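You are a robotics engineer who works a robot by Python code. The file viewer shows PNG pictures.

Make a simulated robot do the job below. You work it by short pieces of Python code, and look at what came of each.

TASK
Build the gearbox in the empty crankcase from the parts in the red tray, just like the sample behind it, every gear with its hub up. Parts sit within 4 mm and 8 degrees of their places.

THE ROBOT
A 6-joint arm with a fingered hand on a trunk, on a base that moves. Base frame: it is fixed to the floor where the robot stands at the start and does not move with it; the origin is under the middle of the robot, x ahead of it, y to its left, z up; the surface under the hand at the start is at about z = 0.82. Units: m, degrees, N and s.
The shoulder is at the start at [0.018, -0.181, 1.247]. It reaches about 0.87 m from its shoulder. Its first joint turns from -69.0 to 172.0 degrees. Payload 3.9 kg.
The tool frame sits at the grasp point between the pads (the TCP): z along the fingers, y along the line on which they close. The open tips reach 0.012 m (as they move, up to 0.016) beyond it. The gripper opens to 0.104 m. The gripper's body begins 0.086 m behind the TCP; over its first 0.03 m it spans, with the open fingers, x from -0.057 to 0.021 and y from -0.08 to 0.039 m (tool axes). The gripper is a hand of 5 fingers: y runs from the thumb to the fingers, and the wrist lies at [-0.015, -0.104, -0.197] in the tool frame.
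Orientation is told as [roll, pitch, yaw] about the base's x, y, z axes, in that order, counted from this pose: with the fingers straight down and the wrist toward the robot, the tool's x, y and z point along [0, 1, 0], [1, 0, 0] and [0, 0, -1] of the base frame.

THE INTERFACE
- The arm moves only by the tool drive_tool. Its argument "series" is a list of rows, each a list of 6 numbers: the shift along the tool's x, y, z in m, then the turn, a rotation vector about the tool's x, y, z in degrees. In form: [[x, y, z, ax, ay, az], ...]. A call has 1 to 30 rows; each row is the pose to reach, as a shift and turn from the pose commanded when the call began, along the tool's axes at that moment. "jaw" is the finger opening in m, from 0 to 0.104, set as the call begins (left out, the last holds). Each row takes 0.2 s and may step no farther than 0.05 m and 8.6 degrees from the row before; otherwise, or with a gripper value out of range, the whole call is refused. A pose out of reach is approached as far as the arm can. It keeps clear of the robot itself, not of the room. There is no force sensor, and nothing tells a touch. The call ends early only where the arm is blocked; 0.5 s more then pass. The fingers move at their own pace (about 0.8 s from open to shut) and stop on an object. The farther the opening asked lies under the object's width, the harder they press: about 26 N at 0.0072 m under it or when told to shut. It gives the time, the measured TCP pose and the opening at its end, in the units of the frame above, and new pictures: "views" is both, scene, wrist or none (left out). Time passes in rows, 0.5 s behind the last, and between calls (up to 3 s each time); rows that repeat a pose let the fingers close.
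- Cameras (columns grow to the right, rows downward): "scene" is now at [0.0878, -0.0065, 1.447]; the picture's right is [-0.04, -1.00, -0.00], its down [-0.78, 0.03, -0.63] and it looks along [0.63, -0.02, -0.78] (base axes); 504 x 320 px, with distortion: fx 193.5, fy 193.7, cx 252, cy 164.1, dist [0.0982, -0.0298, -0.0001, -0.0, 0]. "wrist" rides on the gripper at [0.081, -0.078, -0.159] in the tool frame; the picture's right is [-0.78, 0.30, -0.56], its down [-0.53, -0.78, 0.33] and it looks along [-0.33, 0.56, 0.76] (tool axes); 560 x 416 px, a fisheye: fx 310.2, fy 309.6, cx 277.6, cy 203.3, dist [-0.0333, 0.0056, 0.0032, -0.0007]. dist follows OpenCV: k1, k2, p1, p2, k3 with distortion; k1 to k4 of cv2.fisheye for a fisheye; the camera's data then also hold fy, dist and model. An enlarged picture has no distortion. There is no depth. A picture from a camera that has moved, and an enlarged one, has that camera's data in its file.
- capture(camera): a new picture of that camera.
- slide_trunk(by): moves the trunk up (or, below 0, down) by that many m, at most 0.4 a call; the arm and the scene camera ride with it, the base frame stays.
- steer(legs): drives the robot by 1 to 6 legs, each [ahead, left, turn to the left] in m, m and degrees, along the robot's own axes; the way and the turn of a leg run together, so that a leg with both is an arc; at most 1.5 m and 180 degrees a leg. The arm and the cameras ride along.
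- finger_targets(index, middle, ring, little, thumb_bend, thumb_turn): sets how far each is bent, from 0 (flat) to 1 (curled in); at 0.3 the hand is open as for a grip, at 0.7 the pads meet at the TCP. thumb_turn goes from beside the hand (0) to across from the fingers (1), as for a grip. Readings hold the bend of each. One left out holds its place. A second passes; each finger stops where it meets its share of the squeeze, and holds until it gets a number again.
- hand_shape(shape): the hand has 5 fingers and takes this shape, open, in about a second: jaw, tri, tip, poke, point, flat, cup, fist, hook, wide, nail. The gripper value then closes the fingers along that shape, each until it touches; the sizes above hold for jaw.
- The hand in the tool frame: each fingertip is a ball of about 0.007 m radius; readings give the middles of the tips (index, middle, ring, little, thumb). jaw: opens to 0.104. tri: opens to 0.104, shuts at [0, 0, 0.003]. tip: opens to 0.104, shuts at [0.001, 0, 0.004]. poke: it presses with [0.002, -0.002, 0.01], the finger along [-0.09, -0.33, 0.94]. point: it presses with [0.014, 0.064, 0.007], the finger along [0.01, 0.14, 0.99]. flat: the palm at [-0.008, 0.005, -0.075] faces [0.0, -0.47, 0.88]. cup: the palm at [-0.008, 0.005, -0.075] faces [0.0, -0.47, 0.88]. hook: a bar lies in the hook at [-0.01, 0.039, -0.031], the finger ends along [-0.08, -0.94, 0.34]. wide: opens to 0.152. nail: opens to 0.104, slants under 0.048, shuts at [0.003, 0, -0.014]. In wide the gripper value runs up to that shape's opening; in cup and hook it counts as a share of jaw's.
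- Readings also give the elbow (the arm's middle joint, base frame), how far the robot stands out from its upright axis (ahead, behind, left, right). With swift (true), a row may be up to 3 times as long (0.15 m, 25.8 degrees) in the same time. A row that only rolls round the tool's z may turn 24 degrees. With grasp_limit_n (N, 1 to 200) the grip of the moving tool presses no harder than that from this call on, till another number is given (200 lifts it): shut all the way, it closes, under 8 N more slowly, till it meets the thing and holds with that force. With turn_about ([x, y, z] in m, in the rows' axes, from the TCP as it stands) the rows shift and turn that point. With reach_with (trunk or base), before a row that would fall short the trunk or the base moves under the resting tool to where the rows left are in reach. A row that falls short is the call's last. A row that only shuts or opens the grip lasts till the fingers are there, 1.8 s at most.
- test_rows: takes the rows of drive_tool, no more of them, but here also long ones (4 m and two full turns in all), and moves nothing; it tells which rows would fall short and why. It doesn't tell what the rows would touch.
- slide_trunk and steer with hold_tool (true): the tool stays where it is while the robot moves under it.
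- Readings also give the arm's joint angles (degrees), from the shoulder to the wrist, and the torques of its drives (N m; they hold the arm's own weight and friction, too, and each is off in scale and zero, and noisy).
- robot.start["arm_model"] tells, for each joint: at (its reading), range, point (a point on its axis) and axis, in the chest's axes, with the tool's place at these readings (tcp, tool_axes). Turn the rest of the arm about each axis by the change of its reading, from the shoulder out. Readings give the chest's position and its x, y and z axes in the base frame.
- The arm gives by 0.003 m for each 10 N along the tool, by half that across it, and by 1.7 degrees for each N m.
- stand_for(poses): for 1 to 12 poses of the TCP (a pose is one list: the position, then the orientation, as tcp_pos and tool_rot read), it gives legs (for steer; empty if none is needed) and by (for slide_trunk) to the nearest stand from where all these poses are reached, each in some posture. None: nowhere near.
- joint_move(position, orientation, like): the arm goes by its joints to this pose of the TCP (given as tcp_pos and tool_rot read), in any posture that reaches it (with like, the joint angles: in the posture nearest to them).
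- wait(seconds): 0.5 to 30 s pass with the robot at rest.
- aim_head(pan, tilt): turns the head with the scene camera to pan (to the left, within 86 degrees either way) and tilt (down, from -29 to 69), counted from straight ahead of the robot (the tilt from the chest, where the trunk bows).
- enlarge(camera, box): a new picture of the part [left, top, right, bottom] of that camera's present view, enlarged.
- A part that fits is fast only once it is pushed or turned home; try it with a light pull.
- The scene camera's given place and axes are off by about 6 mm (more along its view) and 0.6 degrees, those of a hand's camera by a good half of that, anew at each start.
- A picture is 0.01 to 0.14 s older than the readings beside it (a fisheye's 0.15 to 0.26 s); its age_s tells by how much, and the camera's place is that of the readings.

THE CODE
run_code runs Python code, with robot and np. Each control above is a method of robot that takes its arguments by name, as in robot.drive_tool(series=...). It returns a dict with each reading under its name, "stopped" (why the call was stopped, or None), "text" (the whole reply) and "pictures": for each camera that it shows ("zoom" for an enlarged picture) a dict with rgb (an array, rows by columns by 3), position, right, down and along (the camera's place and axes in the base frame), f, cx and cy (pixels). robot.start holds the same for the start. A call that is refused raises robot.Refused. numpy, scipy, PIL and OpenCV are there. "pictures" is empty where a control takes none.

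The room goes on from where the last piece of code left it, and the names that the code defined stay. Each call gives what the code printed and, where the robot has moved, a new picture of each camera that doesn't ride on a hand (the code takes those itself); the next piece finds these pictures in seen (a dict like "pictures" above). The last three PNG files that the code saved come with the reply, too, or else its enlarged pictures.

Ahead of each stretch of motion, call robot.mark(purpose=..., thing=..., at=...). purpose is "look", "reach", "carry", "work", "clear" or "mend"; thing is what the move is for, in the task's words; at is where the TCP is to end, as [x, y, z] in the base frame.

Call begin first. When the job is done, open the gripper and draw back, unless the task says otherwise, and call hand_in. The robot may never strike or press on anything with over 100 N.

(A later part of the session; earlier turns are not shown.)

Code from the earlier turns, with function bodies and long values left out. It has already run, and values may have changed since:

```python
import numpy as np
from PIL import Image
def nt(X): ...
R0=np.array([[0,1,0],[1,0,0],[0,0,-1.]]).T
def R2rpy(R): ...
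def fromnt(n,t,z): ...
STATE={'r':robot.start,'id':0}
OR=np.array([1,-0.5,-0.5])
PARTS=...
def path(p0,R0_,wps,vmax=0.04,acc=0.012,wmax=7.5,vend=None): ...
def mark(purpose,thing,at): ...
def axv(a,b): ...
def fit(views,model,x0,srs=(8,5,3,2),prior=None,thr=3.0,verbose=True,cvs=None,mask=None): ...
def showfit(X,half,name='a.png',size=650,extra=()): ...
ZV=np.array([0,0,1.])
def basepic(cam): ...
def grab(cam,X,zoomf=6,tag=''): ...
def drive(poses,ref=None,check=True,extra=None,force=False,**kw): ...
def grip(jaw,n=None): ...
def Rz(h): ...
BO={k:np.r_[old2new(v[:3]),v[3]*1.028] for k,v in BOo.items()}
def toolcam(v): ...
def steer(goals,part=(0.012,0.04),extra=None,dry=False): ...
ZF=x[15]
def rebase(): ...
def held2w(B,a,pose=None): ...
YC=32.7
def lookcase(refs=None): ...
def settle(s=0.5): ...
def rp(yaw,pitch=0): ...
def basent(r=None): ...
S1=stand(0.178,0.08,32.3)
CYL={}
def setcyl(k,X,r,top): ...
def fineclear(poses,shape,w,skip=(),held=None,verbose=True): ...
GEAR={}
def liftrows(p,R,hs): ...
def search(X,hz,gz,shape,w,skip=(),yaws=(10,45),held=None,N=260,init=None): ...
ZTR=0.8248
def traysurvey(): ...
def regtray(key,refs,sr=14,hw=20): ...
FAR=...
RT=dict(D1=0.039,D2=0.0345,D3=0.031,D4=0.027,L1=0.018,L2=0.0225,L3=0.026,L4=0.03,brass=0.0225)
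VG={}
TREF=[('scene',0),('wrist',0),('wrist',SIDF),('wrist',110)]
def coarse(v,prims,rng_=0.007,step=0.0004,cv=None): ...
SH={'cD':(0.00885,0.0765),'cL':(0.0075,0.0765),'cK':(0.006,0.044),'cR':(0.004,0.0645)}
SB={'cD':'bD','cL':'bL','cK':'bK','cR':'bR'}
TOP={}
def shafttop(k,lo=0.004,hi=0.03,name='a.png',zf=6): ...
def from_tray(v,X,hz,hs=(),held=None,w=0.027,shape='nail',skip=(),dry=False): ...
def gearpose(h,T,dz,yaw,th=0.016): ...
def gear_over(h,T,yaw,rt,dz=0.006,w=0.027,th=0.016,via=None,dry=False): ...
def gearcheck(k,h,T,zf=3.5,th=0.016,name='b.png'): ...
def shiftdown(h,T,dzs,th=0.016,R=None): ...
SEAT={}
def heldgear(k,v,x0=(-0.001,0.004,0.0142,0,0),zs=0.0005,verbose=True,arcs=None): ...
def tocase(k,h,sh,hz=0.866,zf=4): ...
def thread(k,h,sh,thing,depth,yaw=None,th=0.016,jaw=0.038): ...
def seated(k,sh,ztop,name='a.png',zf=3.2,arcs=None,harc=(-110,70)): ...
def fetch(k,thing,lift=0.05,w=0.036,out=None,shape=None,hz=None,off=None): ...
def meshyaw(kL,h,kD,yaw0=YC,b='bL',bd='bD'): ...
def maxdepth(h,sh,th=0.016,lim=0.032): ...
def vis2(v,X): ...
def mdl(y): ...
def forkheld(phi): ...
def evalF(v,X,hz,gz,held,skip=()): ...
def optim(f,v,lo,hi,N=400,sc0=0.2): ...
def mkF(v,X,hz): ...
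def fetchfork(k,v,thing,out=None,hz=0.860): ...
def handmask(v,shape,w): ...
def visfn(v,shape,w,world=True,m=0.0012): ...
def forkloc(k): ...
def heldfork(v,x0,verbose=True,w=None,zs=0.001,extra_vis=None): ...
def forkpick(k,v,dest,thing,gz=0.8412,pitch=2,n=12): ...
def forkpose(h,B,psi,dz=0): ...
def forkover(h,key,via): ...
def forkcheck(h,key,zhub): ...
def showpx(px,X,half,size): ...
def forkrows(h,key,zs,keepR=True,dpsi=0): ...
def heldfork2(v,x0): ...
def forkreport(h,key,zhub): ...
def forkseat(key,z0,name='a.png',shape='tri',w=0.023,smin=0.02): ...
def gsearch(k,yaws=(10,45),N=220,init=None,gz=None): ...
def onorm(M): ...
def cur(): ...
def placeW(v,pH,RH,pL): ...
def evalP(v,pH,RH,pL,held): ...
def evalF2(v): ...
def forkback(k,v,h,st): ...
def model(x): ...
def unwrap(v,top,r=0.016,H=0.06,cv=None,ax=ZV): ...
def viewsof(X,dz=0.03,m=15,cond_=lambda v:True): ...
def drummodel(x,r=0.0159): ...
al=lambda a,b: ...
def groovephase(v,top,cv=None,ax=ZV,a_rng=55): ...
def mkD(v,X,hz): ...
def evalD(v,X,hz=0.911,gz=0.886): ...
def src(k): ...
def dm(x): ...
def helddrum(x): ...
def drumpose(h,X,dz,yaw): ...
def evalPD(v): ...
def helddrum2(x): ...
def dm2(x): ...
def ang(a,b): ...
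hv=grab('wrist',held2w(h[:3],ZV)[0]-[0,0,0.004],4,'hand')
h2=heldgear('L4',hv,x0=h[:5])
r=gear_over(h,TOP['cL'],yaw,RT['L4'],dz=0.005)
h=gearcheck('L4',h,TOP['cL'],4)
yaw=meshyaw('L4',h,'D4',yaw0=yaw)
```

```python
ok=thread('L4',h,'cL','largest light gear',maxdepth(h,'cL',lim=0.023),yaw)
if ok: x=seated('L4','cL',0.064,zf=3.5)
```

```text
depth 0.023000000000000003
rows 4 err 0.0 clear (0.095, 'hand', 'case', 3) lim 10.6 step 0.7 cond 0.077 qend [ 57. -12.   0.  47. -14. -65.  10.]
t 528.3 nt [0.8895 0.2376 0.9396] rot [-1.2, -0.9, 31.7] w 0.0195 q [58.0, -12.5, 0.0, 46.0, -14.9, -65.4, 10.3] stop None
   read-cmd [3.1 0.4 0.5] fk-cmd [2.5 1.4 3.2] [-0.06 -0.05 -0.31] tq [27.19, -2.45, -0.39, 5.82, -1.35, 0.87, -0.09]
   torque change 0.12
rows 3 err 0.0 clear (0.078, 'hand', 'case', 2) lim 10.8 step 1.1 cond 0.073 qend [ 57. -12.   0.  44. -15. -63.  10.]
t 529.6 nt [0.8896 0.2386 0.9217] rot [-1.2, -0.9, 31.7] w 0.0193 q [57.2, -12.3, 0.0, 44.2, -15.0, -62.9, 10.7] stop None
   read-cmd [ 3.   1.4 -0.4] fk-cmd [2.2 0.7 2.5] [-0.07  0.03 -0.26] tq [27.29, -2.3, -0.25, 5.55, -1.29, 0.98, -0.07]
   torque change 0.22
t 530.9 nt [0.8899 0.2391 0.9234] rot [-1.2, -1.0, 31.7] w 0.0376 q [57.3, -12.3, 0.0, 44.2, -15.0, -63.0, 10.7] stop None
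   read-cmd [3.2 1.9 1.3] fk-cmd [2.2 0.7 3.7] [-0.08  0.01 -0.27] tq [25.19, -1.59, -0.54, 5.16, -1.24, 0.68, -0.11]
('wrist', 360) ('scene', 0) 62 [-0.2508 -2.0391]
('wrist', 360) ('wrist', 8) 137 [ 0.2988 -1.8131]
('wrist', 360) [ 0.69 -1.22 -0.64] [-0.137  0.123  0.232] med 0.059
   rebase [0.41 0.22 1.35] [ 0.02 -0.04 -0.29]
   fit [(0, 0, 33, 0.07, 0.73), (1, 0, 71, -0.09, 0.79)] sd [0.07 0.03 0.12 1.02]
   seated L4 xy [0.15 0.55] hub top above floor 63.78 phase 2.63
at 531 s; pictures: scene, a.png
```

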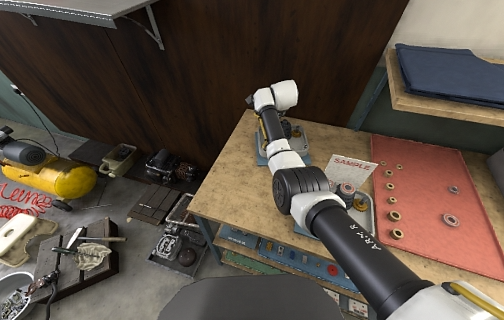

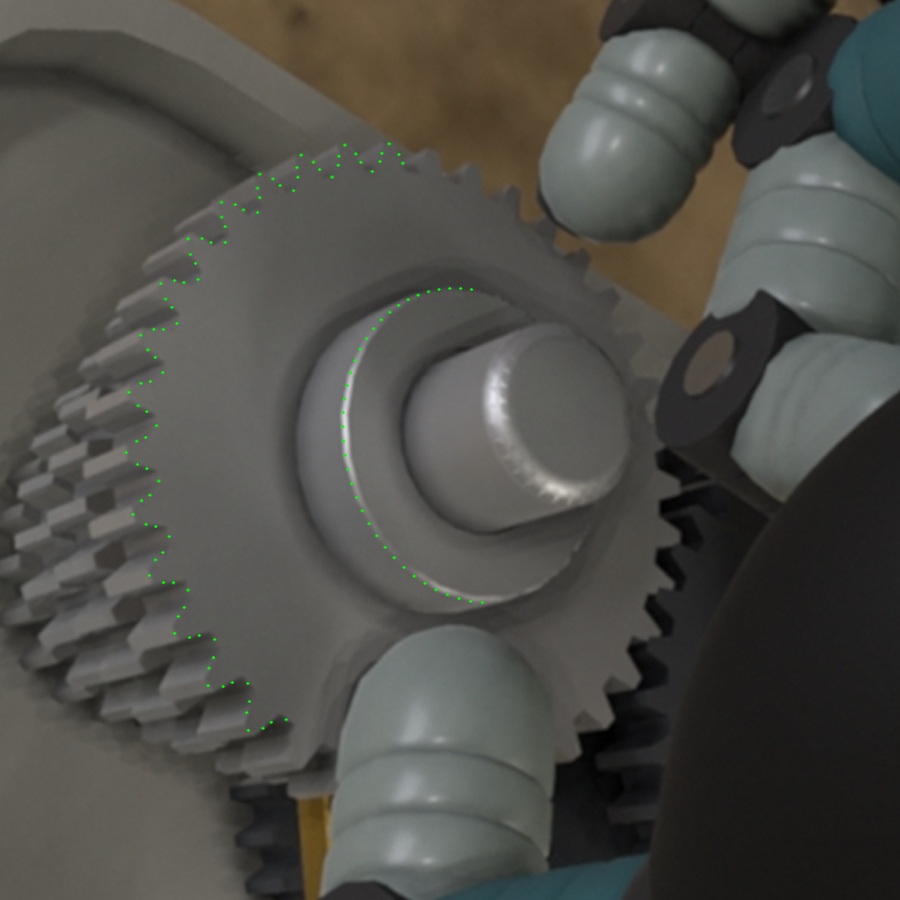

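```python
setcyl('pL4',BO['bL'],0.029,ZF+0.056);setcyl('pL4h',BO['bL'],0.0135,ZF+0.064)
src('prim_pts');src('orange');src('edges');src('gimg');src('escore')
BE={}
def bmodel(c,ax,g,arcs=None):
    ro,r2,r1,rb,th=g
    return [('c',c,r2,ax,arcs,0),('c',c,r1,ax,arcs,0),('c',c,rb,ax,[(-70,70)],0),('c',c,ro,ax,[(100,260)],0),('c',c-ax*th,ro,ax,[(-65,65)],0),('c',c-ax*th,rb,ax,[(140,220)],0)]
for k,keys,g in (('bigB',['bigB2','bigB'],[0.0198,0.0163,0.0128,0.0092,0.010]),('smallB',['smallB2','smallB3','smallB'],[0.0148,0.0125,0.0101,0.0077,0.008])):
    for j,kk in enumerate(keys):
        w=FAR[kk];X=fromnt(*PARTS[k],ZTR+g[4]);X=X+coarse(w,bmodel(X,ZV,g)[:2],0.006,0.0004)
        x=fit([w],lambda x:bmodel(np.r_[x[:2],ZTR+x[6]],ZV,x[2:]),[*X[:2],*g],srs=(5,3,2),thr=1.5);print(k,kk,nt(np.r_[x[:2],ZTR+x[6]]),(x[2:]*1000).round(2))
        if j==0: showfit(np.r_[x[:2],0.83],0.028,{'bigB':'a.png','smallB':'b.png'}[k],800);BE[k]=x
```

```text
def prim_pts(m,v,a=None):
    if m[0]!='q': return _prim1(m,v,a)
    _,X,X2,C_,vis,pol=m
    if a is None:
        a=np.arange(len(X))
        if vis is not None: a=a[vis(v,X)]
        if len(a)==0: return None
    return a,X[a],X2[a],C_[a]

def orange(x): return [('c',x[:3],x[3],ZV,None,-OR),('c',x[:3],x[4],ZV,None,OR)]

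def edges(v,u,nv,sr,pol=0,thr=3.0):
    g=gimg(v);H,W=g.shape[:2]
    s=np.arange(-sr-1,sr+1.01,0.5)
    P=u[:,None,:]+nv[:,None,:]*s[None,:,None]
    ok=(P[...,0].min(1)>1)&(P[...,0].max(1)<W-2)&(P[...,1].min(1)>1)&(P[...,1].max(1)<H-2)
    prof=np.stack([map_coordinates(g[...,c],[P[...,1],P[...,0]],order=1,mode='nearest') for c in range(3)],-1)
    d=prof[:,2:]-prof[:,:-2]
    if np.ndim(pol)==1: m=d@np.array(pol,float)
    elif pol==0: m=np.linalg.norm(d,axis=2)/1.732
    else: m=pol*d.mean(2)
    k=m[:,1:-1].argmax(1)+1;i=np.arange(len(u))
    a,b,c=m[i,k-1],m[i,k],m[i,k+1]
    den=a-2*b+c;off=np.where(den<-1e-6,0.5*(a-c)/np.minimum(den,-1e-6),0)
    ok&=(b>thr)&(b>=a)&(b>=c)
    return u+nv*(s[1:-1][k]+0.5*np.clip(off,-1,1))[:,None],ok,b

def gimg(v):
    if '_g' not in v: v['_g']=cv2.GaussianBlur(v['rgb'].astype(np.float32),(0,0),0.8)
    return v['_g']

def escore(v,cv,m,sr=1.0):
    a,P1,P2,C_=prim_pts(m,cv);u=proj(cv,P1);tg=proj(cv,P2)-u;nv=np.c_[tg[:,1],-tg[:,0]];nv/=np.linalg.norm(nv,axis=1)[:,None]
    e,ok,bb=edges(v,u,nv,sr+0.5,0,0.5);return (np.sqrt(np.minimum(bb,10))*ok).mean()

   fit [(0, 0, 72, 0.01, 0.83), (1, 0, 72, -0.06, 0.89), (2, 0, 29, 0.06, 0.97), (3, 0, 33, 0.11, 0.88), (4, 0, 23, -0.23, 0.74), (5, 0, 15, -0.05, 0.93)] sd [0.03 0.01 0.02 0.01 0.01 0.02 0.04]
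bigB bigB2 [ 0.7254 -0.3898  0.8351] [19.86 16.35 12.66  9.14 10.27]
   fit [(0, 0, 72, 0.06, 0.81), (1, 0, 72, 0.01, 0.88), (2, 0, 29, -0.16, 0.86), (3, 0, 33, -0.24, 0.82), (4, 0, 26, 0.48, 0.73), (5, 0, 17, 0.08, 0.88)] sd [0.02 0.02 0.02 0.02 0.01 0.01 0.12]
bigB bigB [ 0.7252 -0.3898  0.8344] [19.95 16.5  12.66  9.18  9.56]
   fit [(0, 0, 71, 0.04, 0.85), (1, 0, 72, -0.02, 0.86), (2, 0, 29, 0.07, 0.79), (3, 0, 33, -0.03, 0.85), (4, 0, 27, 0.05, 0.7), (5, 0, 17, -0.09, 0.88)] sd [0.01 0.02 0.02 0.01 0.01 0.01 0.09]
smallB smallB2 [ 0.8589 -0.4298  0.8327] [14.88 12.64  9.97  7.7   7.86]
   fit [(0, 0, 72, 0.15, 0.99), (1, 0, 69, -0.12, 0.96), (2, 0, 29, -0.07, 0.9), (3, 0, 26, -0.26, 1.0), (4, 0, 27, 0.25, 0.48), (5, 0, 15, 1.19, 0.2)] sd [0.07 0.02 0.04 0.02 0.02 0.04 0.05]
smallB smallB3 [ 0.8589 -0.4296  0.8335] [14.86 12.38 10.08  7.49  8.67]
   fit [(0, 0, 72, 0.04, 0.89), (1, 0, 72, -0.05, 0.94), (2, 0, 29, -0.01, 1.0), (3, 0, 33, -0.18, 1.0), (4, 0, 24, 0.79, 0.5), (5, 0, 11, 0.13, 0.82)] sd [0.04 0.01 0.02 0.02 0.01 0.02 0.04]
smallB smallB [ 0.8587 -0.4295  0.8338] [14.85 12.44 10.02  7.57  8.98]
at 531 s; pictures: a.png, b.png
```

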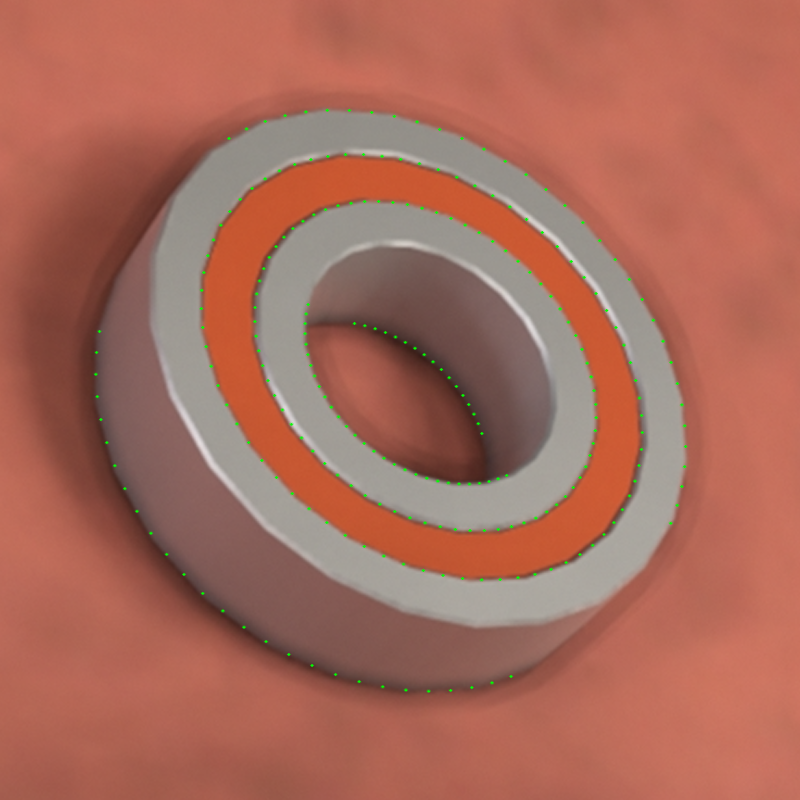

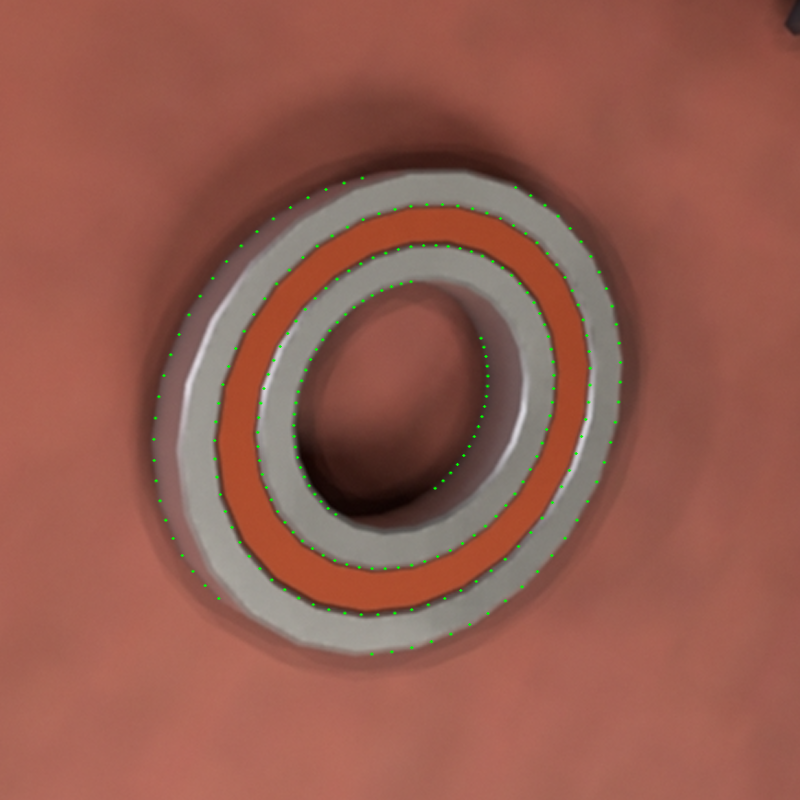

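```python
BG={'bigB':[0.01988,0.01638,0.01266,0.00915,0.0101],'smallB':[0.01487,0.01255,0.0100,0.00765,0.0088]}
for k in BG:
    GEAR[k]=np.r_[BE[k][:2],ZTR+BG[k][4]];PARTS[k]=nt(GEAR[k])[:2];RT[k]=BG[k][0];setcyl(k,GEAR[k],RT[k],GEAR[k][2])
def bm2(k,c,ax,arcs=None,far=((105,160),(200,255)),near=((-65,15),)):
    ro,r2,r1,rb,th=BG[k]
    return [('c',c,r2,ax,arcs,-OR),('c',c,r1,ax,arcs,OR),('c',c,rb,ax,[(-70,30)],0),('c',c,ro,ax,list(far),0),('c',c-ax*th,ro,ax,list(near),0),('c',c-ax*th,rb,ax,[(140,220)],0)]
def bearloc(k):
    X=GEAR[k][:3];sid=STATE['id'];traysurvey();regtray(('wrist',sid),TREF);rebase()
    w=grab('wrist',X,5,'pick');m_=lambda x:bm2(k,np.r_[x[:2],X[2]],ZV)
    X1=X+coarse(w,m_(X)[:2],0.005);x=fit([w],m_,X1[:2],srs=(5,3,2),thr=1.5);GEAR[k]=np.r_[x,X[2]];print(k,nt(GEAR[k]),'change',((GEAR[k]-X)*1000).round(2));showfit(GEAR[k],0.034,'a.png',800)
def heldbear(k,x0,zs=0.0006,name='b.png',extra=()):
    x0=np.array(x0[:5],float);w=grab('wrist',held2w(x0[:3],ZV)[0]-[0,0,0.003],4,'hand');tc=toolcam(w);m_=lambda x:bm2(k,x[:3],axv(*x[3:5]))
    x=x0.copy();x[:3]+=coarse(w,m_(x)[:2],0.005,cv=tc)
    x=fit([w],m_,x,srs=(7,5,3,2,2),thr=1.5,cvs=[tc],prior=lambda x:[(x[2]-x0[2])/zs]);print('   in hand (y,x,up)',(x[:3]*1000).round(2),'tilt',np.degrees(x[3:5]).round(2))
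    showfit(x[:3],0.032,name,900,extra=extra);return x
GZB=0.8165
k='bigB';X=GEAR[k]
v1=search(X,0.850,GZB,'nail',0.047,(k,),(-5,45),held=[[0.004,0,-0.005,RT[k]]],N=260,init=dict(VG['L4'],n=0.17,yaw=5))
VG[k]=v1
for y_ in (YC,20,45):
    hb=np.array([0,0.003,0.0175,0,0]);print(y_);fineclear([gearpose(hb,TOP['cD'],-0.0125,y_,0.0101)],'nail',0.047)
```

```text
{'n': 0.18, 't': -0.08, 'h': 15.0, 'yaw': -5.0, 'n1': 0.73, 't1': -0.2, 'z1': 0.958, 'y1': 5.0, 'p1': 3.654, 't2': -0.45} 
   score 0.88 m 1.0 clear (0.034, 'hand', 'table', 9) lim 9.8 cond 0.075 q [ 16.  14.   0.  93.   1. -72.  21.] fine {}
32.7
   fine {'cD': (0.0037, 'middle', 0), 'pD4': (0.008, 'index', 0), 'pD4h': (0.0112, 'index', 0)}
20
   fine {'cD': (0.0037, 'middle', 0), 'cR': (0.0067, 'thumb', 0), 'pD4': (0.008, 'index', 0), 'pF2': (0.0111, 'thumb', 0), 'pD4h': (0.0112, 'index', 0)}
45
   fine {'cD': (0.0037, 'middle', 0), 'pD4': (0.008, 'index', 0), 'pD4h': (0.0111, 'index', 0)}
at 531 s; pictures: none, as the robot has not moved
```

```python
fetch('bigB','big bearing',lift=0.045,w=0.047,hz=0.841)
bearloc('bigB');print(np.array(STATE['r']['fingertips']),STATE['r']['grip_width'])
```

```text
fine {'cL': (0.0085, 'middle', 0), 'pM': (0.0088, 'thumb', 0), 'pL4h': (0.0091, 'thumb', 0), 'pL4': (0.0116, 'thumb', 0)}
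('OK', [26, -6, 0, 132, -5, -108, -5])
rows 11 err 0.0 clear (0.077, 'fore', 'stack', 5) lim 6.6 step 15.4 cond 0.069 qend [  26.   -6.    0.  132.   -5. -108.   -5.]
t 534.4 nt [0.692  0.0574 1.0425] rot [-0.4, -9.6, 34.6] w 0.044 q [27.0, -6.7, 0.0, 130.9, -5.7, -109.3, -6.0] stop None
   read-cmd [ 2.6 -0.6  0.5] fk-cmd [ 3.1 -0.   2.4] [-0.73 -0.09  0.05] tq [15.82, -0.58, -0.27, 2.44, -0.42, 0.78, -0.05]
legs [[-0.033, -0.156, -17.708]] clear (0.04, 'hand', 'shelf') part (0.026, 'card') nmax 0.185 tcp end [ 0.6621 -0.2545  1.0454]
t 536.5 nt [ 0.6637 -0.2573  1.0428] rot [0.0, -10.0, 16.7] w 0.044 q [26.6, -6.4, 0.0, 131.1, -5.1, -108.8, -5.4] stop None
   base 0.1779 -0.0798 14.932481101895254 miss [-2.1 -0.2 -0.1] read-cmd [ 5.1 -1.3  0.8] fk-cmd [ 3.3 -0.5  1.5] [  0.     -10.      16.6469]
rows 10 err 0.0 clear (0.059, 'hand', 'table', 9) lim 7.8 step 6.6 cond 0.072 qend [ 17.  15.   0.  95.   3. -76.  21.]
t 539.1 nt [ 0.7296 -0.3952  0.8407] rot [-0.1, -0.1, -5.0] w 0.044 q [17.3, 15.1, 0.0, 95.4, 2.2, -76.0, 20.5] stop None
   read-cmd [ 4.6 -1.  -0.3] fk-cmd [ 3.  -1.7  1.5] [-0.28 -0.12  0.02] tq [16.04, 3.26, -0.46, 4.82, -1.35, 0.6, -0.1]
('scene', 0) 358 [ 0.5659 -6.1164]
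('wrist', 0) 374 [ 0.641  -6.3025]
('wrist', 89) 301 [ 0.4707 -6.5518]
('wrist', 110) 219 [ 0.0226 -5.9647]
('wrist', 364) [ 0.19 -3.86  0.74] [ 0.097  0.269 -0.049] med 0.151
   rebase [4.1  0.75 1.38] [-0.22 -0.18  0.  ]
   fit [(0, 0, 66, 1.0, 0.42), (1, 0, 72, -1.18, 0.38), (2, 0, 21, 0.37, 0.71), (3, 0, 23, -0.05, 0.65), (4, 0, 17, -0.29, 0.88), (5, 0, 17, 0.19, 1.0)] sd [0.01 0.01]
bigB [ 0.7252 -0.3899  0.8349] change [-0.24 -0.15  0.  ]
[[ 0.0015  0.0303 -0.0132]
 [-0.0082 -0.0045 -0.048 ]
 [-0.025  -0.0071 -0.0551]
 [-0.0363 -0.0081 -0.0621]
 [ 0.0013 -0.0312 -0.0137]] 0.044
at 540 s; pictures: scene, a.png
```

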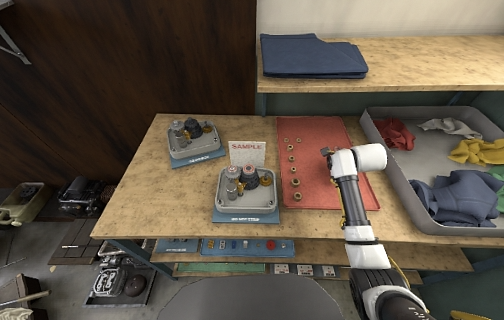

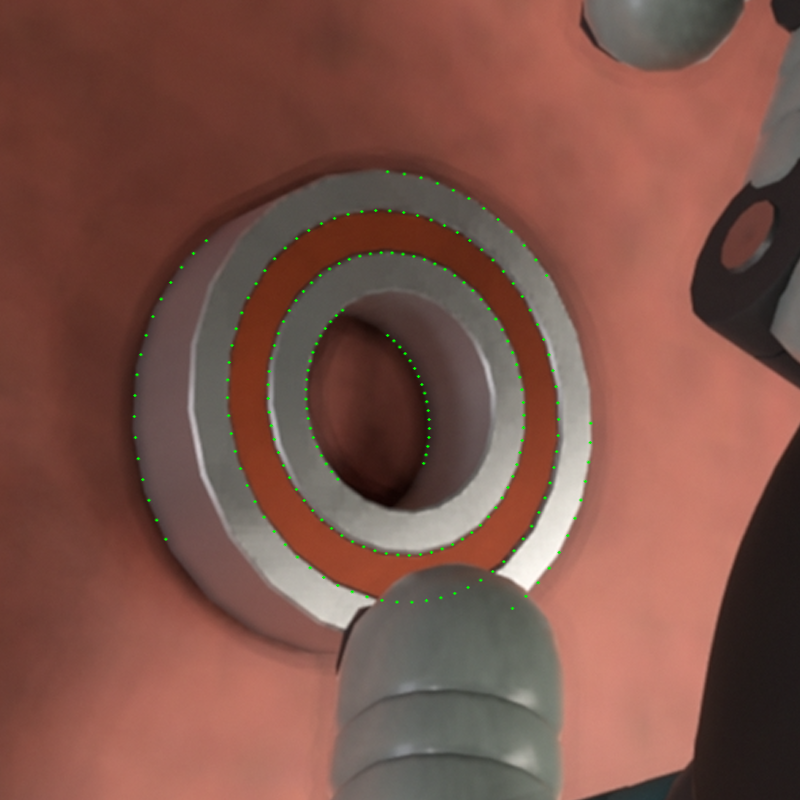

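```python
for k_ in BG: BG[k_][1]-=0.0001;BG[k_][2]+=0.0001
def bearpick(k,thing,dest,off,gz,n,pitch=0.5):
    R=rp(VG[k]['yaw'],pitch);p=np.r_[GEAR[k][:2],gz+0.0145]-R@np.array([off[0],off[1],-0.0145]);p0=cur()[0]
    r=drive(path(*cur(),[(np.r_[p[:2],min(gz+0.016,p0[2]-0.005)],R,0.01),(p,R)],vmax=0.016,acc=0.008,vend=0.004,wmax=3));assert not r['stopped']
    r=grip(0.0,n);r=settle();ft=np.array(r['fingertips']);print('   squeezed',r['grip_width'],np.linalg.norm(ft[0]-ft[4]).round(4),r['joint torques'][0])
    assert 2*RT[k]-0.011<r['grip_width']<2*RT[k]+0.001
    mark('carry',thing,dest);p,R=cur()
    r=drive(liftrows(p,R,(0.002,0.006,0.012,0.020)),check=False);r=settle();print('   lifted',r['grip_width'],np.array(r['fingertips'])[[0,4]].tolist(),r['joint torques'][0])
    return heldbear(k,[off[1],off[0],BG[k][4]+0.0068,0,0],zs=0.001)
h=bearpick('bigB','big bearing',TOP['cD']+[0,0,-0.019],(0.002,-0.0005),0.8170,14)
```

```text
rows 4 err 0.0 clear (0.035, 'hand', 'table', 3) lim 37.2 step 1.7 cond 0.133 qend [ 16.  14.   0.  93.   1. -71.  21.]
t 540.8 nt [ 0.7241 -0.3918  0.8185] rot [0.1, -0.4, -4.9] w 0.0447 q [15.2, 14.2, 0.0, 93.7, 1.3, -71.7, 21.0] stop None
   read-cmd [-1.1 -0.   1.5] fk-cmd [-1.7 -0.4  2.2] [ 0.07 -0.15  0.07] tq [13.34, 3.29, -0.62, 4.0, -1.23, 0.23, -0.11]
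t 541.5 nt [ 0.724  -0.3921  0.818 ] rot [0.1, -0.4, -5.0] w 0.038 q [15.1, 14.3, 0.0, 93.7, 1.3, -71.7, 21.0] stop None
   read-cmd [-1.2 -0.3  1. ] fk-cmd [-2.  -1.6  1.5] [-0.05 -0.07  0.04] tq [13.02, 3.18, -0.34, 4.07, -1.08, 0.39, -0.09]
   tips [[0.0018, 0.0257, -0.0138], [-0.0082, -0.0045, -0.048], [0.0012, -0.0269, -0.0161]] [0.68, 0.93, 0.95, 0.96, 0.42, 1.0]
   squeezed 0.0339 0.0483 14.47
t 543.3 nt [ 0.726  -0.3927  0.8361] rot [0.1, -0.4, -5.0] w 0.0331 q [16.0, 14.8, 0.0, 96.1, 1.9, -75.0, 20.9] stop None
   read-cmd [ 0.9 -0.5 -0.9] fk-cmd [-1.3 -1.   0.1] [ 0.   -0.01  0.06] tq [15.87, 4.06, -0.25, 4.79, -1.31, 0.7, -0.1]
   lifted 0.0331 [[0.0022, 0.0226, -0.0142], [0.0026, -0.0265, -0.015]] 15.52
   fit [(0, 0, 72, 0.3, 0.94), (1, 0, 72, -0.36, 0.88), (2, 0, 21, 0.31, 1.0), (3, 0, 19, -0.22, 0.74), (4, 0, 17, -0.27, 0.88), (5, 0, 17, 0.12, 0.94)] sd [0.05 0.05 0.09 1.6  1.6 ]
   in hand (y,x,up) [ 0.15  1.89 17.08] tilt [ 0.83 -0.01]
at 544 s; pictures: scene, b.png
```

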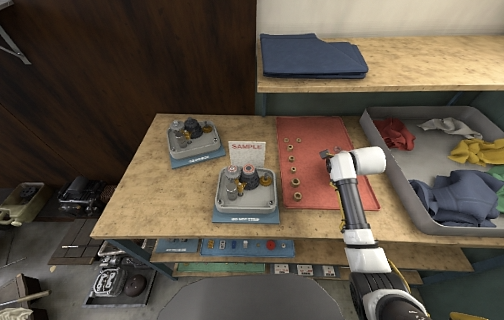

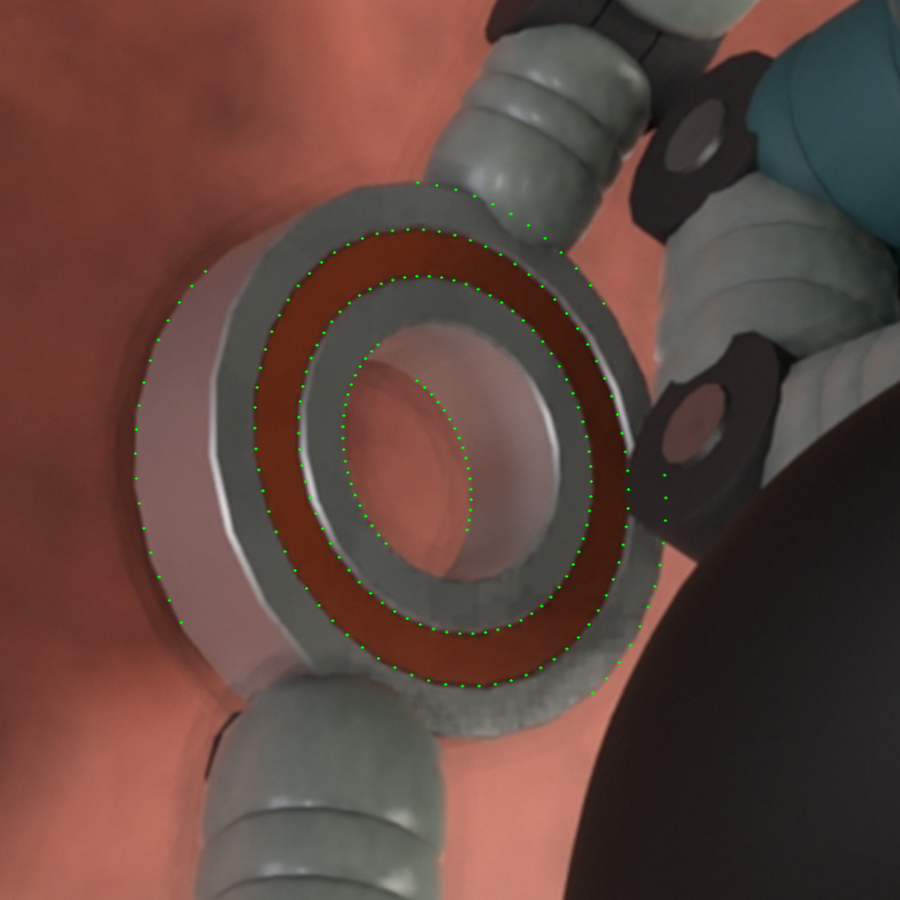

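```python
def bear_tocase(k,h,sh,hz=0.865):
    CYL.pop(k,None)
    r=from_tray(VG[k],GEAR[k][:3],hz,held=[[h[1],h[0],-0.005,RT[k]]],w=2*RT[k]);assert r['grip_width']>2*RT[k]-0.012
    r=steer([S1],part=(0.01,RT[k]));assert not r['stopped'];r=settle();print(r['grip_width']);assert r['grip_width']>2*RT[k]-0.012
    lookcase();shafttop(sh,0.002,0.011);return heldbear(k,h,zs=0.001)
h=bear_tocase('bigB',h,'cD')
gear_over(h,TOP['cD'],YC,RT['bigB'],dz=0.005,w=0.038,th=BG['bigB'][4],dry=True)
```

```text
fine {}
rows 10 err 0.0 clear (0.064, 'hand', 'table', 0) lim 6.3 step 6.5 cond 0.069 qend [  26.   -6.    0.  132.   -5. -109.   -5.]
t 546.2 nt [ 0.6581 -0.2561  1.0423] rot [0.0, -10.1, 16.8] w 0.0331 q [25.9, -6.3, 0.0, 132.3, -4.7, -109.3, -5.3] stop None
   read-cmd [ 0.2 -1.   0.3] fk-cmd [ 0.2 -1.   0.5] [-0.04 -0.05  0.17] tq [14.97, -0.38, -0.34, 2.76, -0.36, 0.99, -0.07]
legs [[0.033, 0.157, 17.361]] clear (0.046, 'hand', 'shelf') part (0.026, 'card') nmax 0.185 tcp end [0.6853 0.0553 1.0435]
t 548.3 nt [0.6885 0.0531 1.0436] rot [0.1, -9.9, 34.1] w 0.0331 q [26.0, -6.0, 0.0, 132.2, -4.4, -109.3, -5.0] stop None
   base 0.1787 0.0799 32.30385139006228 miss [ 0.7 -0.   0. ] read-cmd [ 1.  -1.9  1.6] fk-cmd [ 1.5 -1.1  1.9] [  0.     -10.      34.0154]
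0.0331
('wrist', 372) ('scene', 0) 327 [2.4139 0.9816]
('wrist', 372) ('wrist', 8) 306 [2.409  0.9687]
('wrist', 372) [ 1.57  2.98 -0.09] [ 0.127 -0.1   -0.011] med 0.056
   rebase [ 0.   -2.82 -0.43] [0.1  0.01 0.13]
   fit [(0, 0, 11, -0.54, 0.91), (1, 0, 27, 0.01, 1.0)] sd [0.06 0.05]
   top cD -bore [ 0.52  0.05 76.5 ] change [0.42 0.37 0.  ]
   fit [(0, 0, 72, 0.45, 0.75), (1, 0, 72, -0.39, 0.96), (2, 0, 21, 0.07, 1.0), (3, 0, 18, -0.41, 0.72), (4, 0, 17, -0.14, 0.94), (5, 0, 17, 0.14, 1.0)] sd [0.05 0.05 0.1  1.64 1.69]
   in hand (y,x,up) [ 0.12  2.09 17.24] tilt [0.84 0.1 ]
   fine {'cD': (0.004, 'held', 70)}
rows 12 err 0.0 clear (0.052, 'fore', 'stack', 5) part (0.039, 'card', 0) lim 7.3 step 10.7 cond 0.072 q [ 57.  -7.   0.  49.  -6. -67.   4.]
at 549 s; pictures: scene, a.png, b.png
```

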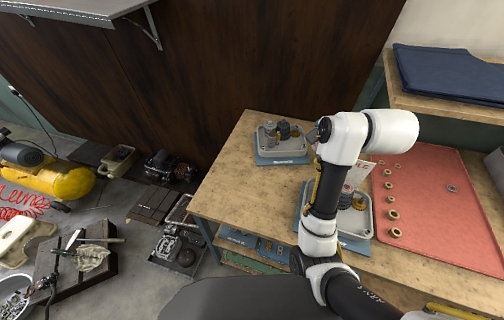

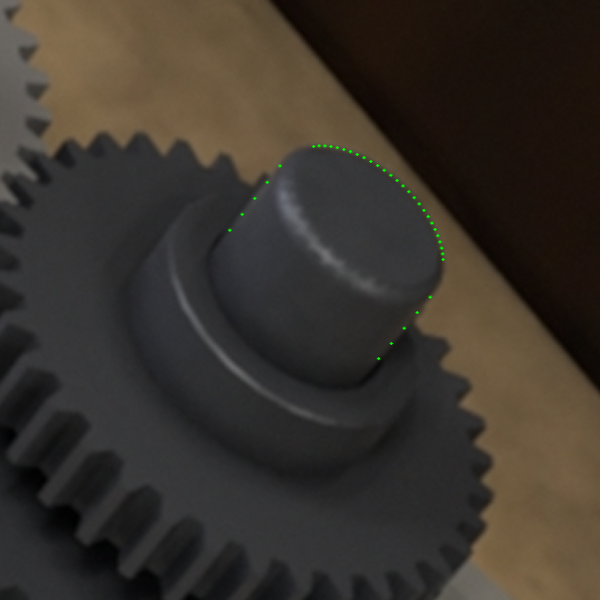

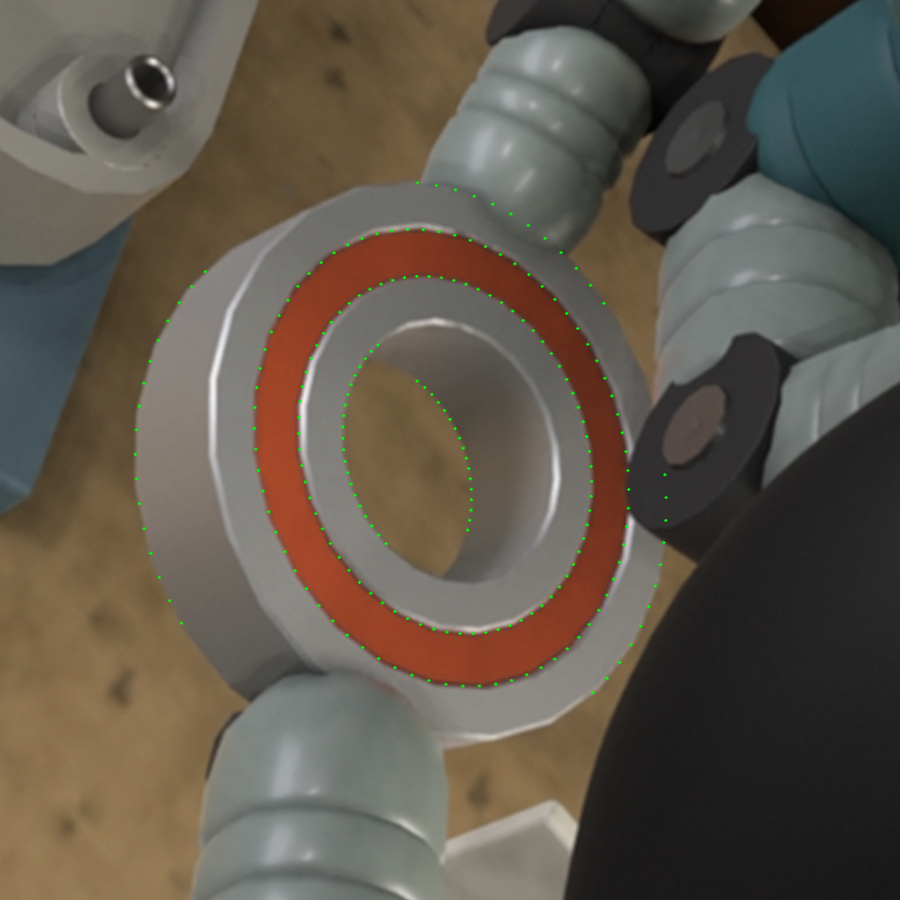

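```python
def bearcheck(k,h,sh):
    lookcase();T=TOP[sh];p_,R_=cur();Ru=R_@R0.T;Tt=Ru.T@(T-p_);zt=Ru.T@ZV
    h=heldbear(k,h,zs=0.001,extra=[('c',Tt-zt*0.0005,SH[sh][0]-0.0004,zt,[(100,260)],0)])
    ax=axv(*h[3:5]);Bw,aw=held2w(h[:3]-ax*BG[k][4],ax);print('   bottom-top',((Bw-T)*1000).round(2),'tilt',np.degrees(aw[:2]).round(2));return h
r=gear_over(h,TOP['cD'],YC,RT['bigB'],dz=0.005,w=0.038,th=BG['bigB'][4]);print(r['grip_width'])
h=bearcheck('bigB',h,'cD')
for dz in (-0.010,-0.012):
    fineclear(shiftdown(h,TOP['cD'],(dz,),BG['bigB'][4]),'nail',0.047)
```

```text
fine {'cD': (0.004, 'held', 70)}
rows 12 err 0.0 clear (0.052, 'fore', 'stack', 5) part (0.039, 'card', 0) lim 7.3 step 10.7 cond 0.072 q [ 57.  -7.   0.  49.  -6. -67.   4.]
rows 12 err 0.0 clear (0.052, 'fore', 'stack', 5) lim 7.3 step 10.7 cond 0.072 qend [ 57.  -7.   0.  49.  -6. -67.   4.]
t 551.7 nt [0.9075 0.1883 0.9405] rot [0.0, -0.8, 32.8] w 0.0331 q [57.2, -7.0, 0.0, 49.7, -6.9, -67.5, 4.4] stop None
   read-cmd [ 1.2  0.5 -0.1] fk-cmd [-0.6  0.4  0.8] [-0.12 -0.07  0.08] tq [26.93, -1.02, -0.48, 5.14, -1.05, 0.83, -0.04]
0.0331
('wrist', 374) ('scene', 0) 73 [-0.1157  1.1436]
('wrist', 374) ('wrist', 8) 152 [-0.1774  1.0482]
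('wrist', 374) [-1.01  0.7  -0.63] [ 0.076  0.052 -0.06 ] med 0.047
   rebase [-1.07 -0.01 -0.17] [-0.01 -0.08  0.07]
   fit [(0, 0, 72, 0.42, 0.83), (1, 0, 72, -0.41, 0.86), (2, 0, 21, 0.45, 0.95), (3, 0, 16, -0.64, 0.5), (4, 0, 17, -0.19, 0.94), (5, 0, 16, 0.0, 1.0)] sd [0.05 0.05 0.1  1.74 1.72]
   in hand (y,x,up) [ 0.24  2.11 17.3 ] tilt [ 0.75 -0.04]
   bottom-top [-0.99  0.1   4.88] tilt [-0.08 -0.15]
   fine {'cD': (0.0062, 'middle', 0), 'pD4': (0.0103, 'thumb', 0), 'pD4h': (0.0123, 'thumb', 0)}
   fine {'cD': (0.0042, 'middle', 0), 'pD4': (0.0083, 'thumb', 0), 'pD4h': (0.0114, 'thumb', 0)}
at 552 s; pictures: scene, b.png
```

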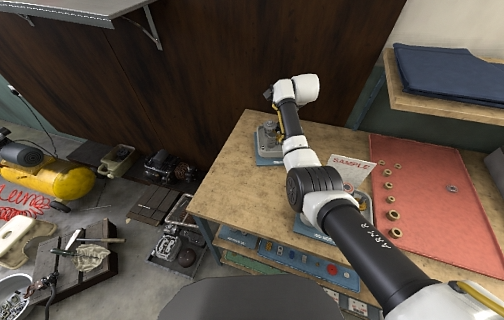

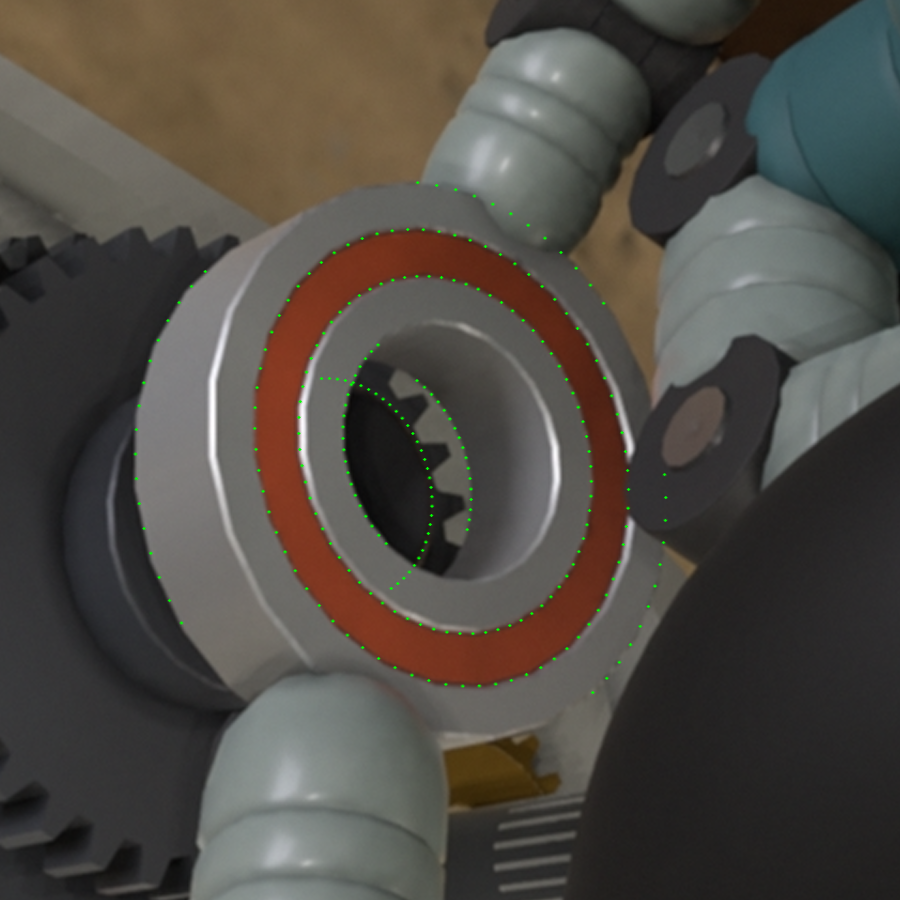

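```python
def bearthread(k,h,sh,thing,jaw):
    T=TOP[sh];th=BG[k][4];R=cur()[1];t0=STATE['r']['joint torques'][0]
    r=drive(shiftdown(h,T,(0.003,0.0005,-0.0025,-0.006),th,R));dt=r['joint torques'][0]-t0;print('   torque change',round(dt,2))
    if dt<-2.2: settle();print('BLOCKED');return False
    r=drive(shiftdown(h,T,(-0.0105,-0.0132),th,R));dt=r['joint torques'][0]-t0;print('   torque change',round(dt,2))
    if dt<-3.0: settle();print('BLOCKED LOW');return False
    p,R=cur();mark('clear',thing,p+[0,0,0.045])
    r=drive([(p,R)]*2,check=False,jaw=jaw);r=settle();lookcase();return True
def bearseat(k,sh,name='a.png'):
    b=BO[SB[sh]][:3];X=np.r_[TOP[sh][:2],ZF+0.064+BG[k][4]];w=grab('wrist',X-[0,0,0.004],4,'seat');m_=lambda x:bm2(k,x[:3],axv(*x[3:5]),arcs=[(-130,110)])[:2]+bm2(k,x[:3],axv(*x[3:5]))[3:5]
    x=fit([w],m_,[*X,0,0],srs=(7,5,3,2),thr=1.5,prior=lambda x:(x[:2]-X[:2])/0.0004)
    print('   seated',k,'xy',((x[:2]-b[:2])*1000).round(2),'top above floor',round((x[2]-ZF)*1000,2),'tilt',np.degrees(x[3:]).round(2));showfit(x[:3]-[0,0,0.004],0.036,name,900);SEAT[k]=x;return x
ok=bearthread('bigB',h,'cD','big bearing',0.047)
if ok: bearseat('bigB','cD')
else: h=bearcheck('bigB',h,'cD')
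```

```text
rows 4 err 0.0 clear (0.082, 'elbow', 'stack', 2) lim 16.3 step 1.1 cond 0.077 qend [ 57.  -7.   0.  48.  -7. -65.   4.]
t 553.3 nt [0.9087 0.1875 0.9302] rot [0.1, -0.7, 32.7] w 0.0328 q [57.0, -6.8, 0.0, 48.0, -6.8, -65.6, 4.5] stop None
   read-cmd [2.6 0.  0.6] fk-cmd [1.2 0.1 0.8] [-0.1   0.02 -0.  ] tq [27.06, -0.8, -0.4, 5.14, -1.22, 0.91, -0.09]
   torque change 1.05
rows 2 err 0.0 clear (0.079, 'hand', 'case', 1) lim 16.4 step 1.1 cond 0.075 qend [ 57.  -7.   0.  47.  -7. -64.   5.]
t 553.9 nt [0.9085 0.1885 0.9236] rot [0.2, -0.8, 32.8] w 0.0328 q [56.7, -6.8, 0.0, 47.4, -6.9, -64.7, 4.6] stop None
   read-cmd [2.2 1.  1.2] fk-cmd [1.  0.2 2. ] [-0.12  0.   -0.02] tq [24.48, -1.02, -0.47, 5.1, -1.11, 0.8, -0.09]
   torque change -1.53
t 555.4 nt [0.9089 0.188  0.9227] rot [0.2, -0.8, 32.8] w 0.048 q [56.7, -6.8, 0.0, 47.2, -6.9, -64.5, 4.6] stop None
   read-cmd [2.7 0.6 0.3] fk-cmd [0.9 0.4 0.8] [-0.13 -0.    0.  ] tq [25.74, -1.26, -0.55, 5.11, -1.13, 0.71, -0.07]
('wrist', 378) ('scene', 0) 69 [-0.3326 -0.0785]
('wrist', 378) ('wrist', 8) 141 [-0.3166 -0.1086]
('wrist', 378) [-0.34 -0.27 -0.07] [ 0.012  0.037 -0.008] med 0.051
   rebase [-0.07  0.38  0.03] [-0.01 -0.04 -0.  ]
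   fit [(0, 0, 49, 0.69, 0.71), (1, 0, 49, -0.19, 0.98), (2, 0, 22, -0.3, 0.82), (3, 0, 17, -0.37, 0.76)] sd [0.08 0.02 0.11 2.28 2.4 ]
   seated bigB xy [0.52 0.18] top above floor 74.23 tilt [ 0.07 -0.19]
at 556 s; pictures: scene, a.png
```

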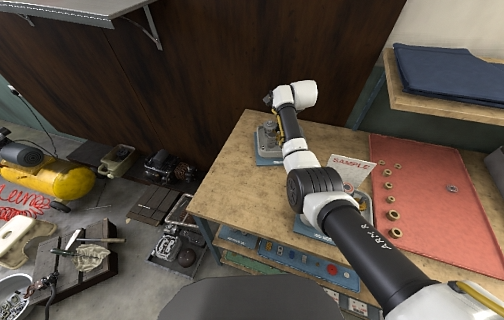

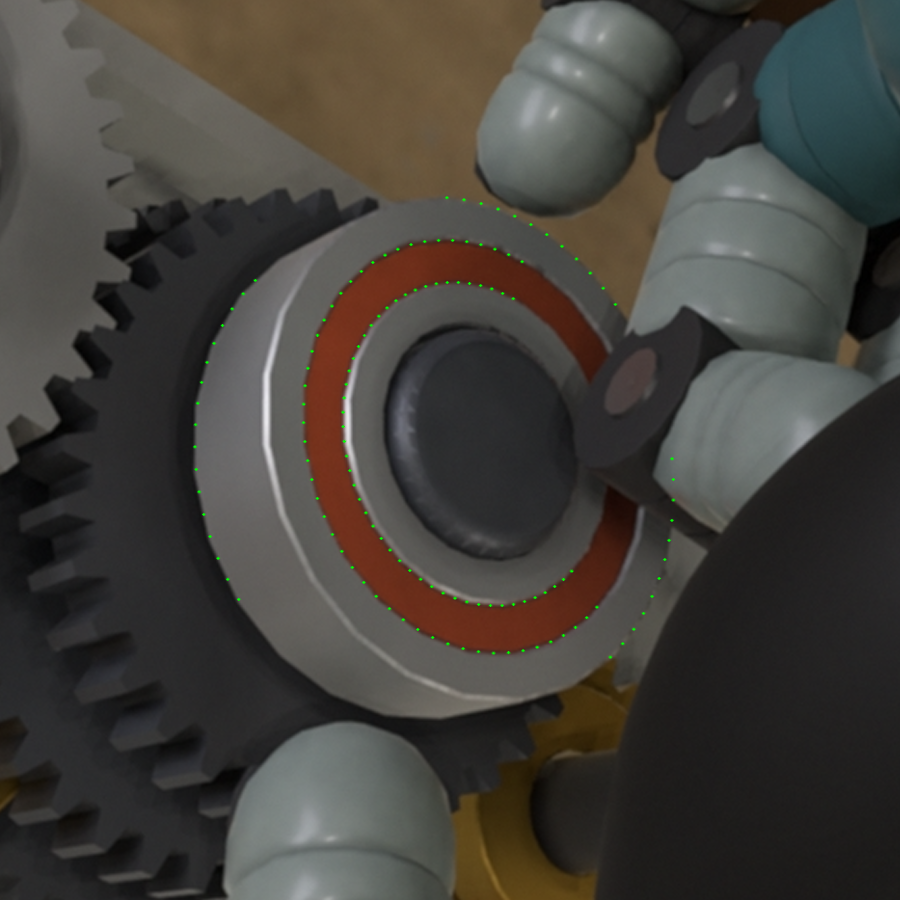

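```python
setcyl('pB',BO['bD'],0.020,ZF+0.0743)
k='smallB';X=GEAR[k];print({kk:np.round(v_,3).tolist() for kk,v_ in CYL.items() if kk in('D4','D4h','L4','L4h','bigB','smallB')})
VG[k]=search(X,0.850,GZB,'nail',0.040,(k,),(0,40),held=[[0.004,0,-0.005,RT[k]]],N=300,init=dict(VG['D4'],t=-0.1,h=25,yaw=10,y1=20))
for y_ in (YC,20,10,45):
    hb=np.array([0,0.002,0.0160,0,0]);print(y_);fineclear([gearpose(hb,TOP['cL'],-0.0125,y_,0.0088)],'nail',0.040)
```

```text
{'smallB': [0.926, -0.256, 0.015, 0.834]}
{'n': 0.18, 't': -0.08, 'h': 19.782, 'yaw': 0.113, 'n1': 0.715, 't1': -0.273, 'z1': 0.956, 'y1': 17.761, 'p1': 0.0, 't2': -0.359} 
   score 0.86 m 1.0 clear (0.031, 'wr', 'shelf', 11) lim 8.7 cond 0.074 q [ 40.  20.   0.  53.  10. -56.   9.] fine {}
32.7
   fine {'cL': (0.0039, 'middle', 0), 'pM': (0.0053, 'thumb', 0), 'pL4': (0.0078, 'index', 0), 'pL4h': (0.0083, 'index', 0), 'pB': (0.013, 'ring', 0), 'cR': (0.0145, 'thumb', 0)}
20
   fine {'cL': (0.0039, 'middle', 0), 'pM': (0.0059, 'thumb', 0), 'pL4': (0.0078, 'index', 0), 'pL4h': (0.0082, 'index', 0), 'pB': (0.0124, 'ring', 0)}
10
   fine {'cL': (0.0039, 'middle', 0), 'pL4': (0.0078, 'index', 0), 'pL4h': (0.0081, 'index', 0), 'pM': (0.0089, 'thumb', 0), 'pB': (0.0118, 'ring', 0), 'cD': (0.0142, 'ring', 0)}
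45
   fine {'cL': (0.0039, 'middle', 0), 'pM': (0.0057, 'thumb', 0), 'cR': (0.0063, 'thumb', 0), 'pL4': (0.0078, 'index', 0), 'pL4h': (0.0082, 'thumb', 0), 'pF2': (0.0112, 'thumb', 0), 'pB': (0.0144, 'ring', 0)}
at 556 s; pictures: none, as the robot has not moved
```

```python
fetch('smallB','small bearing',lift=0.045,w=0.040,hz=0.840)
bearloc('smallB');print(np.array(STATE['r']['fingertips']),STATE['r']['grip_width'])
Image.fromarray(basepic('wrist')['rgb']).resize((1120,832)).save('b.png')
```

```text
fine {'pB': (0.0036, 'thumb', 0), 'cD': (0.0069, 'middle', 0), 'pD4': (0.0111, 'thumb', 0), 'pD4h': (0.013, 'thumb', 0)}
('OK', [26, -6, 0, 132, -5, -109, -5])
rows 11 err 0.0 clear (0.054, 'fore', 'stack', 4) lim 6.3 step 15.1 cond 0.069 qend [  26.   -6.    0.  132.   -5. -109.   -5.]
t 558.5 nt [0.6905 0.0558 1.0431] rot [0.2, -9.7, 34.1] w 0.0407 q [26.6, -6.7, 0.0, 131.4, -5.1, -109.4, -5.4] stop None
   read-cmd [1.7 0.8 1.1] fk-cmd [1.2 1.4 1.9] [-0.11  0.26  0.14] tq [15.49, -0.68, -0.51, 2.4, -0.34, 0.72, -0.06]
legs [[-0.039, -0.155, -12.516]] clear (0.042, 'hand', 'shelf') part (0.025, 'card') nmax 0.183 tcp end [ 0.6729 -0.2118  1.0449]
t 560.6 nt [ 0.6744 -0.2157  1.0415] rot [0.2, -9.6, 21.4] w 0.0407 q [26.6, -6.5, 0.0, 131.3, -5.0, -109.3, -5.2] stop None
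   base 0.1793 -0.0794 19.60885123209 miss [-0.8  0.5 -0.2] read-cmd [ 2.4 -0.3 -0.5] fk-cmd [2.3 0.6 0.5] [ -0.     -10.      21.3215]
rows 13 err 0.0 clear (0.03, 'wr', 'shelf', 9) lim 7.1 step 9.4 cond 0.071 qend [ 40.  21.   0.  57.  11. -60.   9.]
t 564.3 nt [ 0.8586 -0.4344  0.8382] rot [0.0, 0.4, 0.3] w 0.0407 q [39.6, 21.3, 0.0, 58.1, 11.2, -61.2, 9.1] stop None
   read-cmd [-0.2 -1.1 -1.8] fk-cmd [ 0.1 -1.2 -0.7] [-0.12  0.26  0.28] tq [20.67, 5.18, -0.4, 5.09, -1.1, 0.58, -0.08]
('scene', 0) 352 [-1.382   2.4586]
('wrist', 0) 323 [-1.3103  2.0556]
('wrist', 89) 251 [-1.4141  2.7197]
('wrist', 110) 217 [-1.068   2.4149]
('wrist', 382) [-1.68  0.12 -0.05] [-0.113 -0.13  -0.359] med 0.147
   rebase [-1.02  1.22 -1.1 ] [-0.13  0.28  0.25]
   fit [(0, 0, 72, 0.61, 0.74), (1, 0, 72, -0.06, 1.0), (2, 0, 21, 0.31, 1.0), (3, 0, 24, 0.21, 0.88), (4, 0, 17, 1.83, 0.0), (5, 0, 16, -1.95, 0.0)] sd [0.01 0.01]
smallB [ 0.8589 -0.4295  0.8336] change [-0.06  0.27  0.  ]
[[ 0.0009  0.0268 -0.0126]
 [-0.0089 -0.0038 -0.0466]
 [-0.025  -0.0066 -0.0548]
 [-0.0366 -0.0081 -0.0619]
 [ 0.0018 -0.0286 -0.0148]] 0.0407
at 565 s; pictures: scene, a.png, b.png
```

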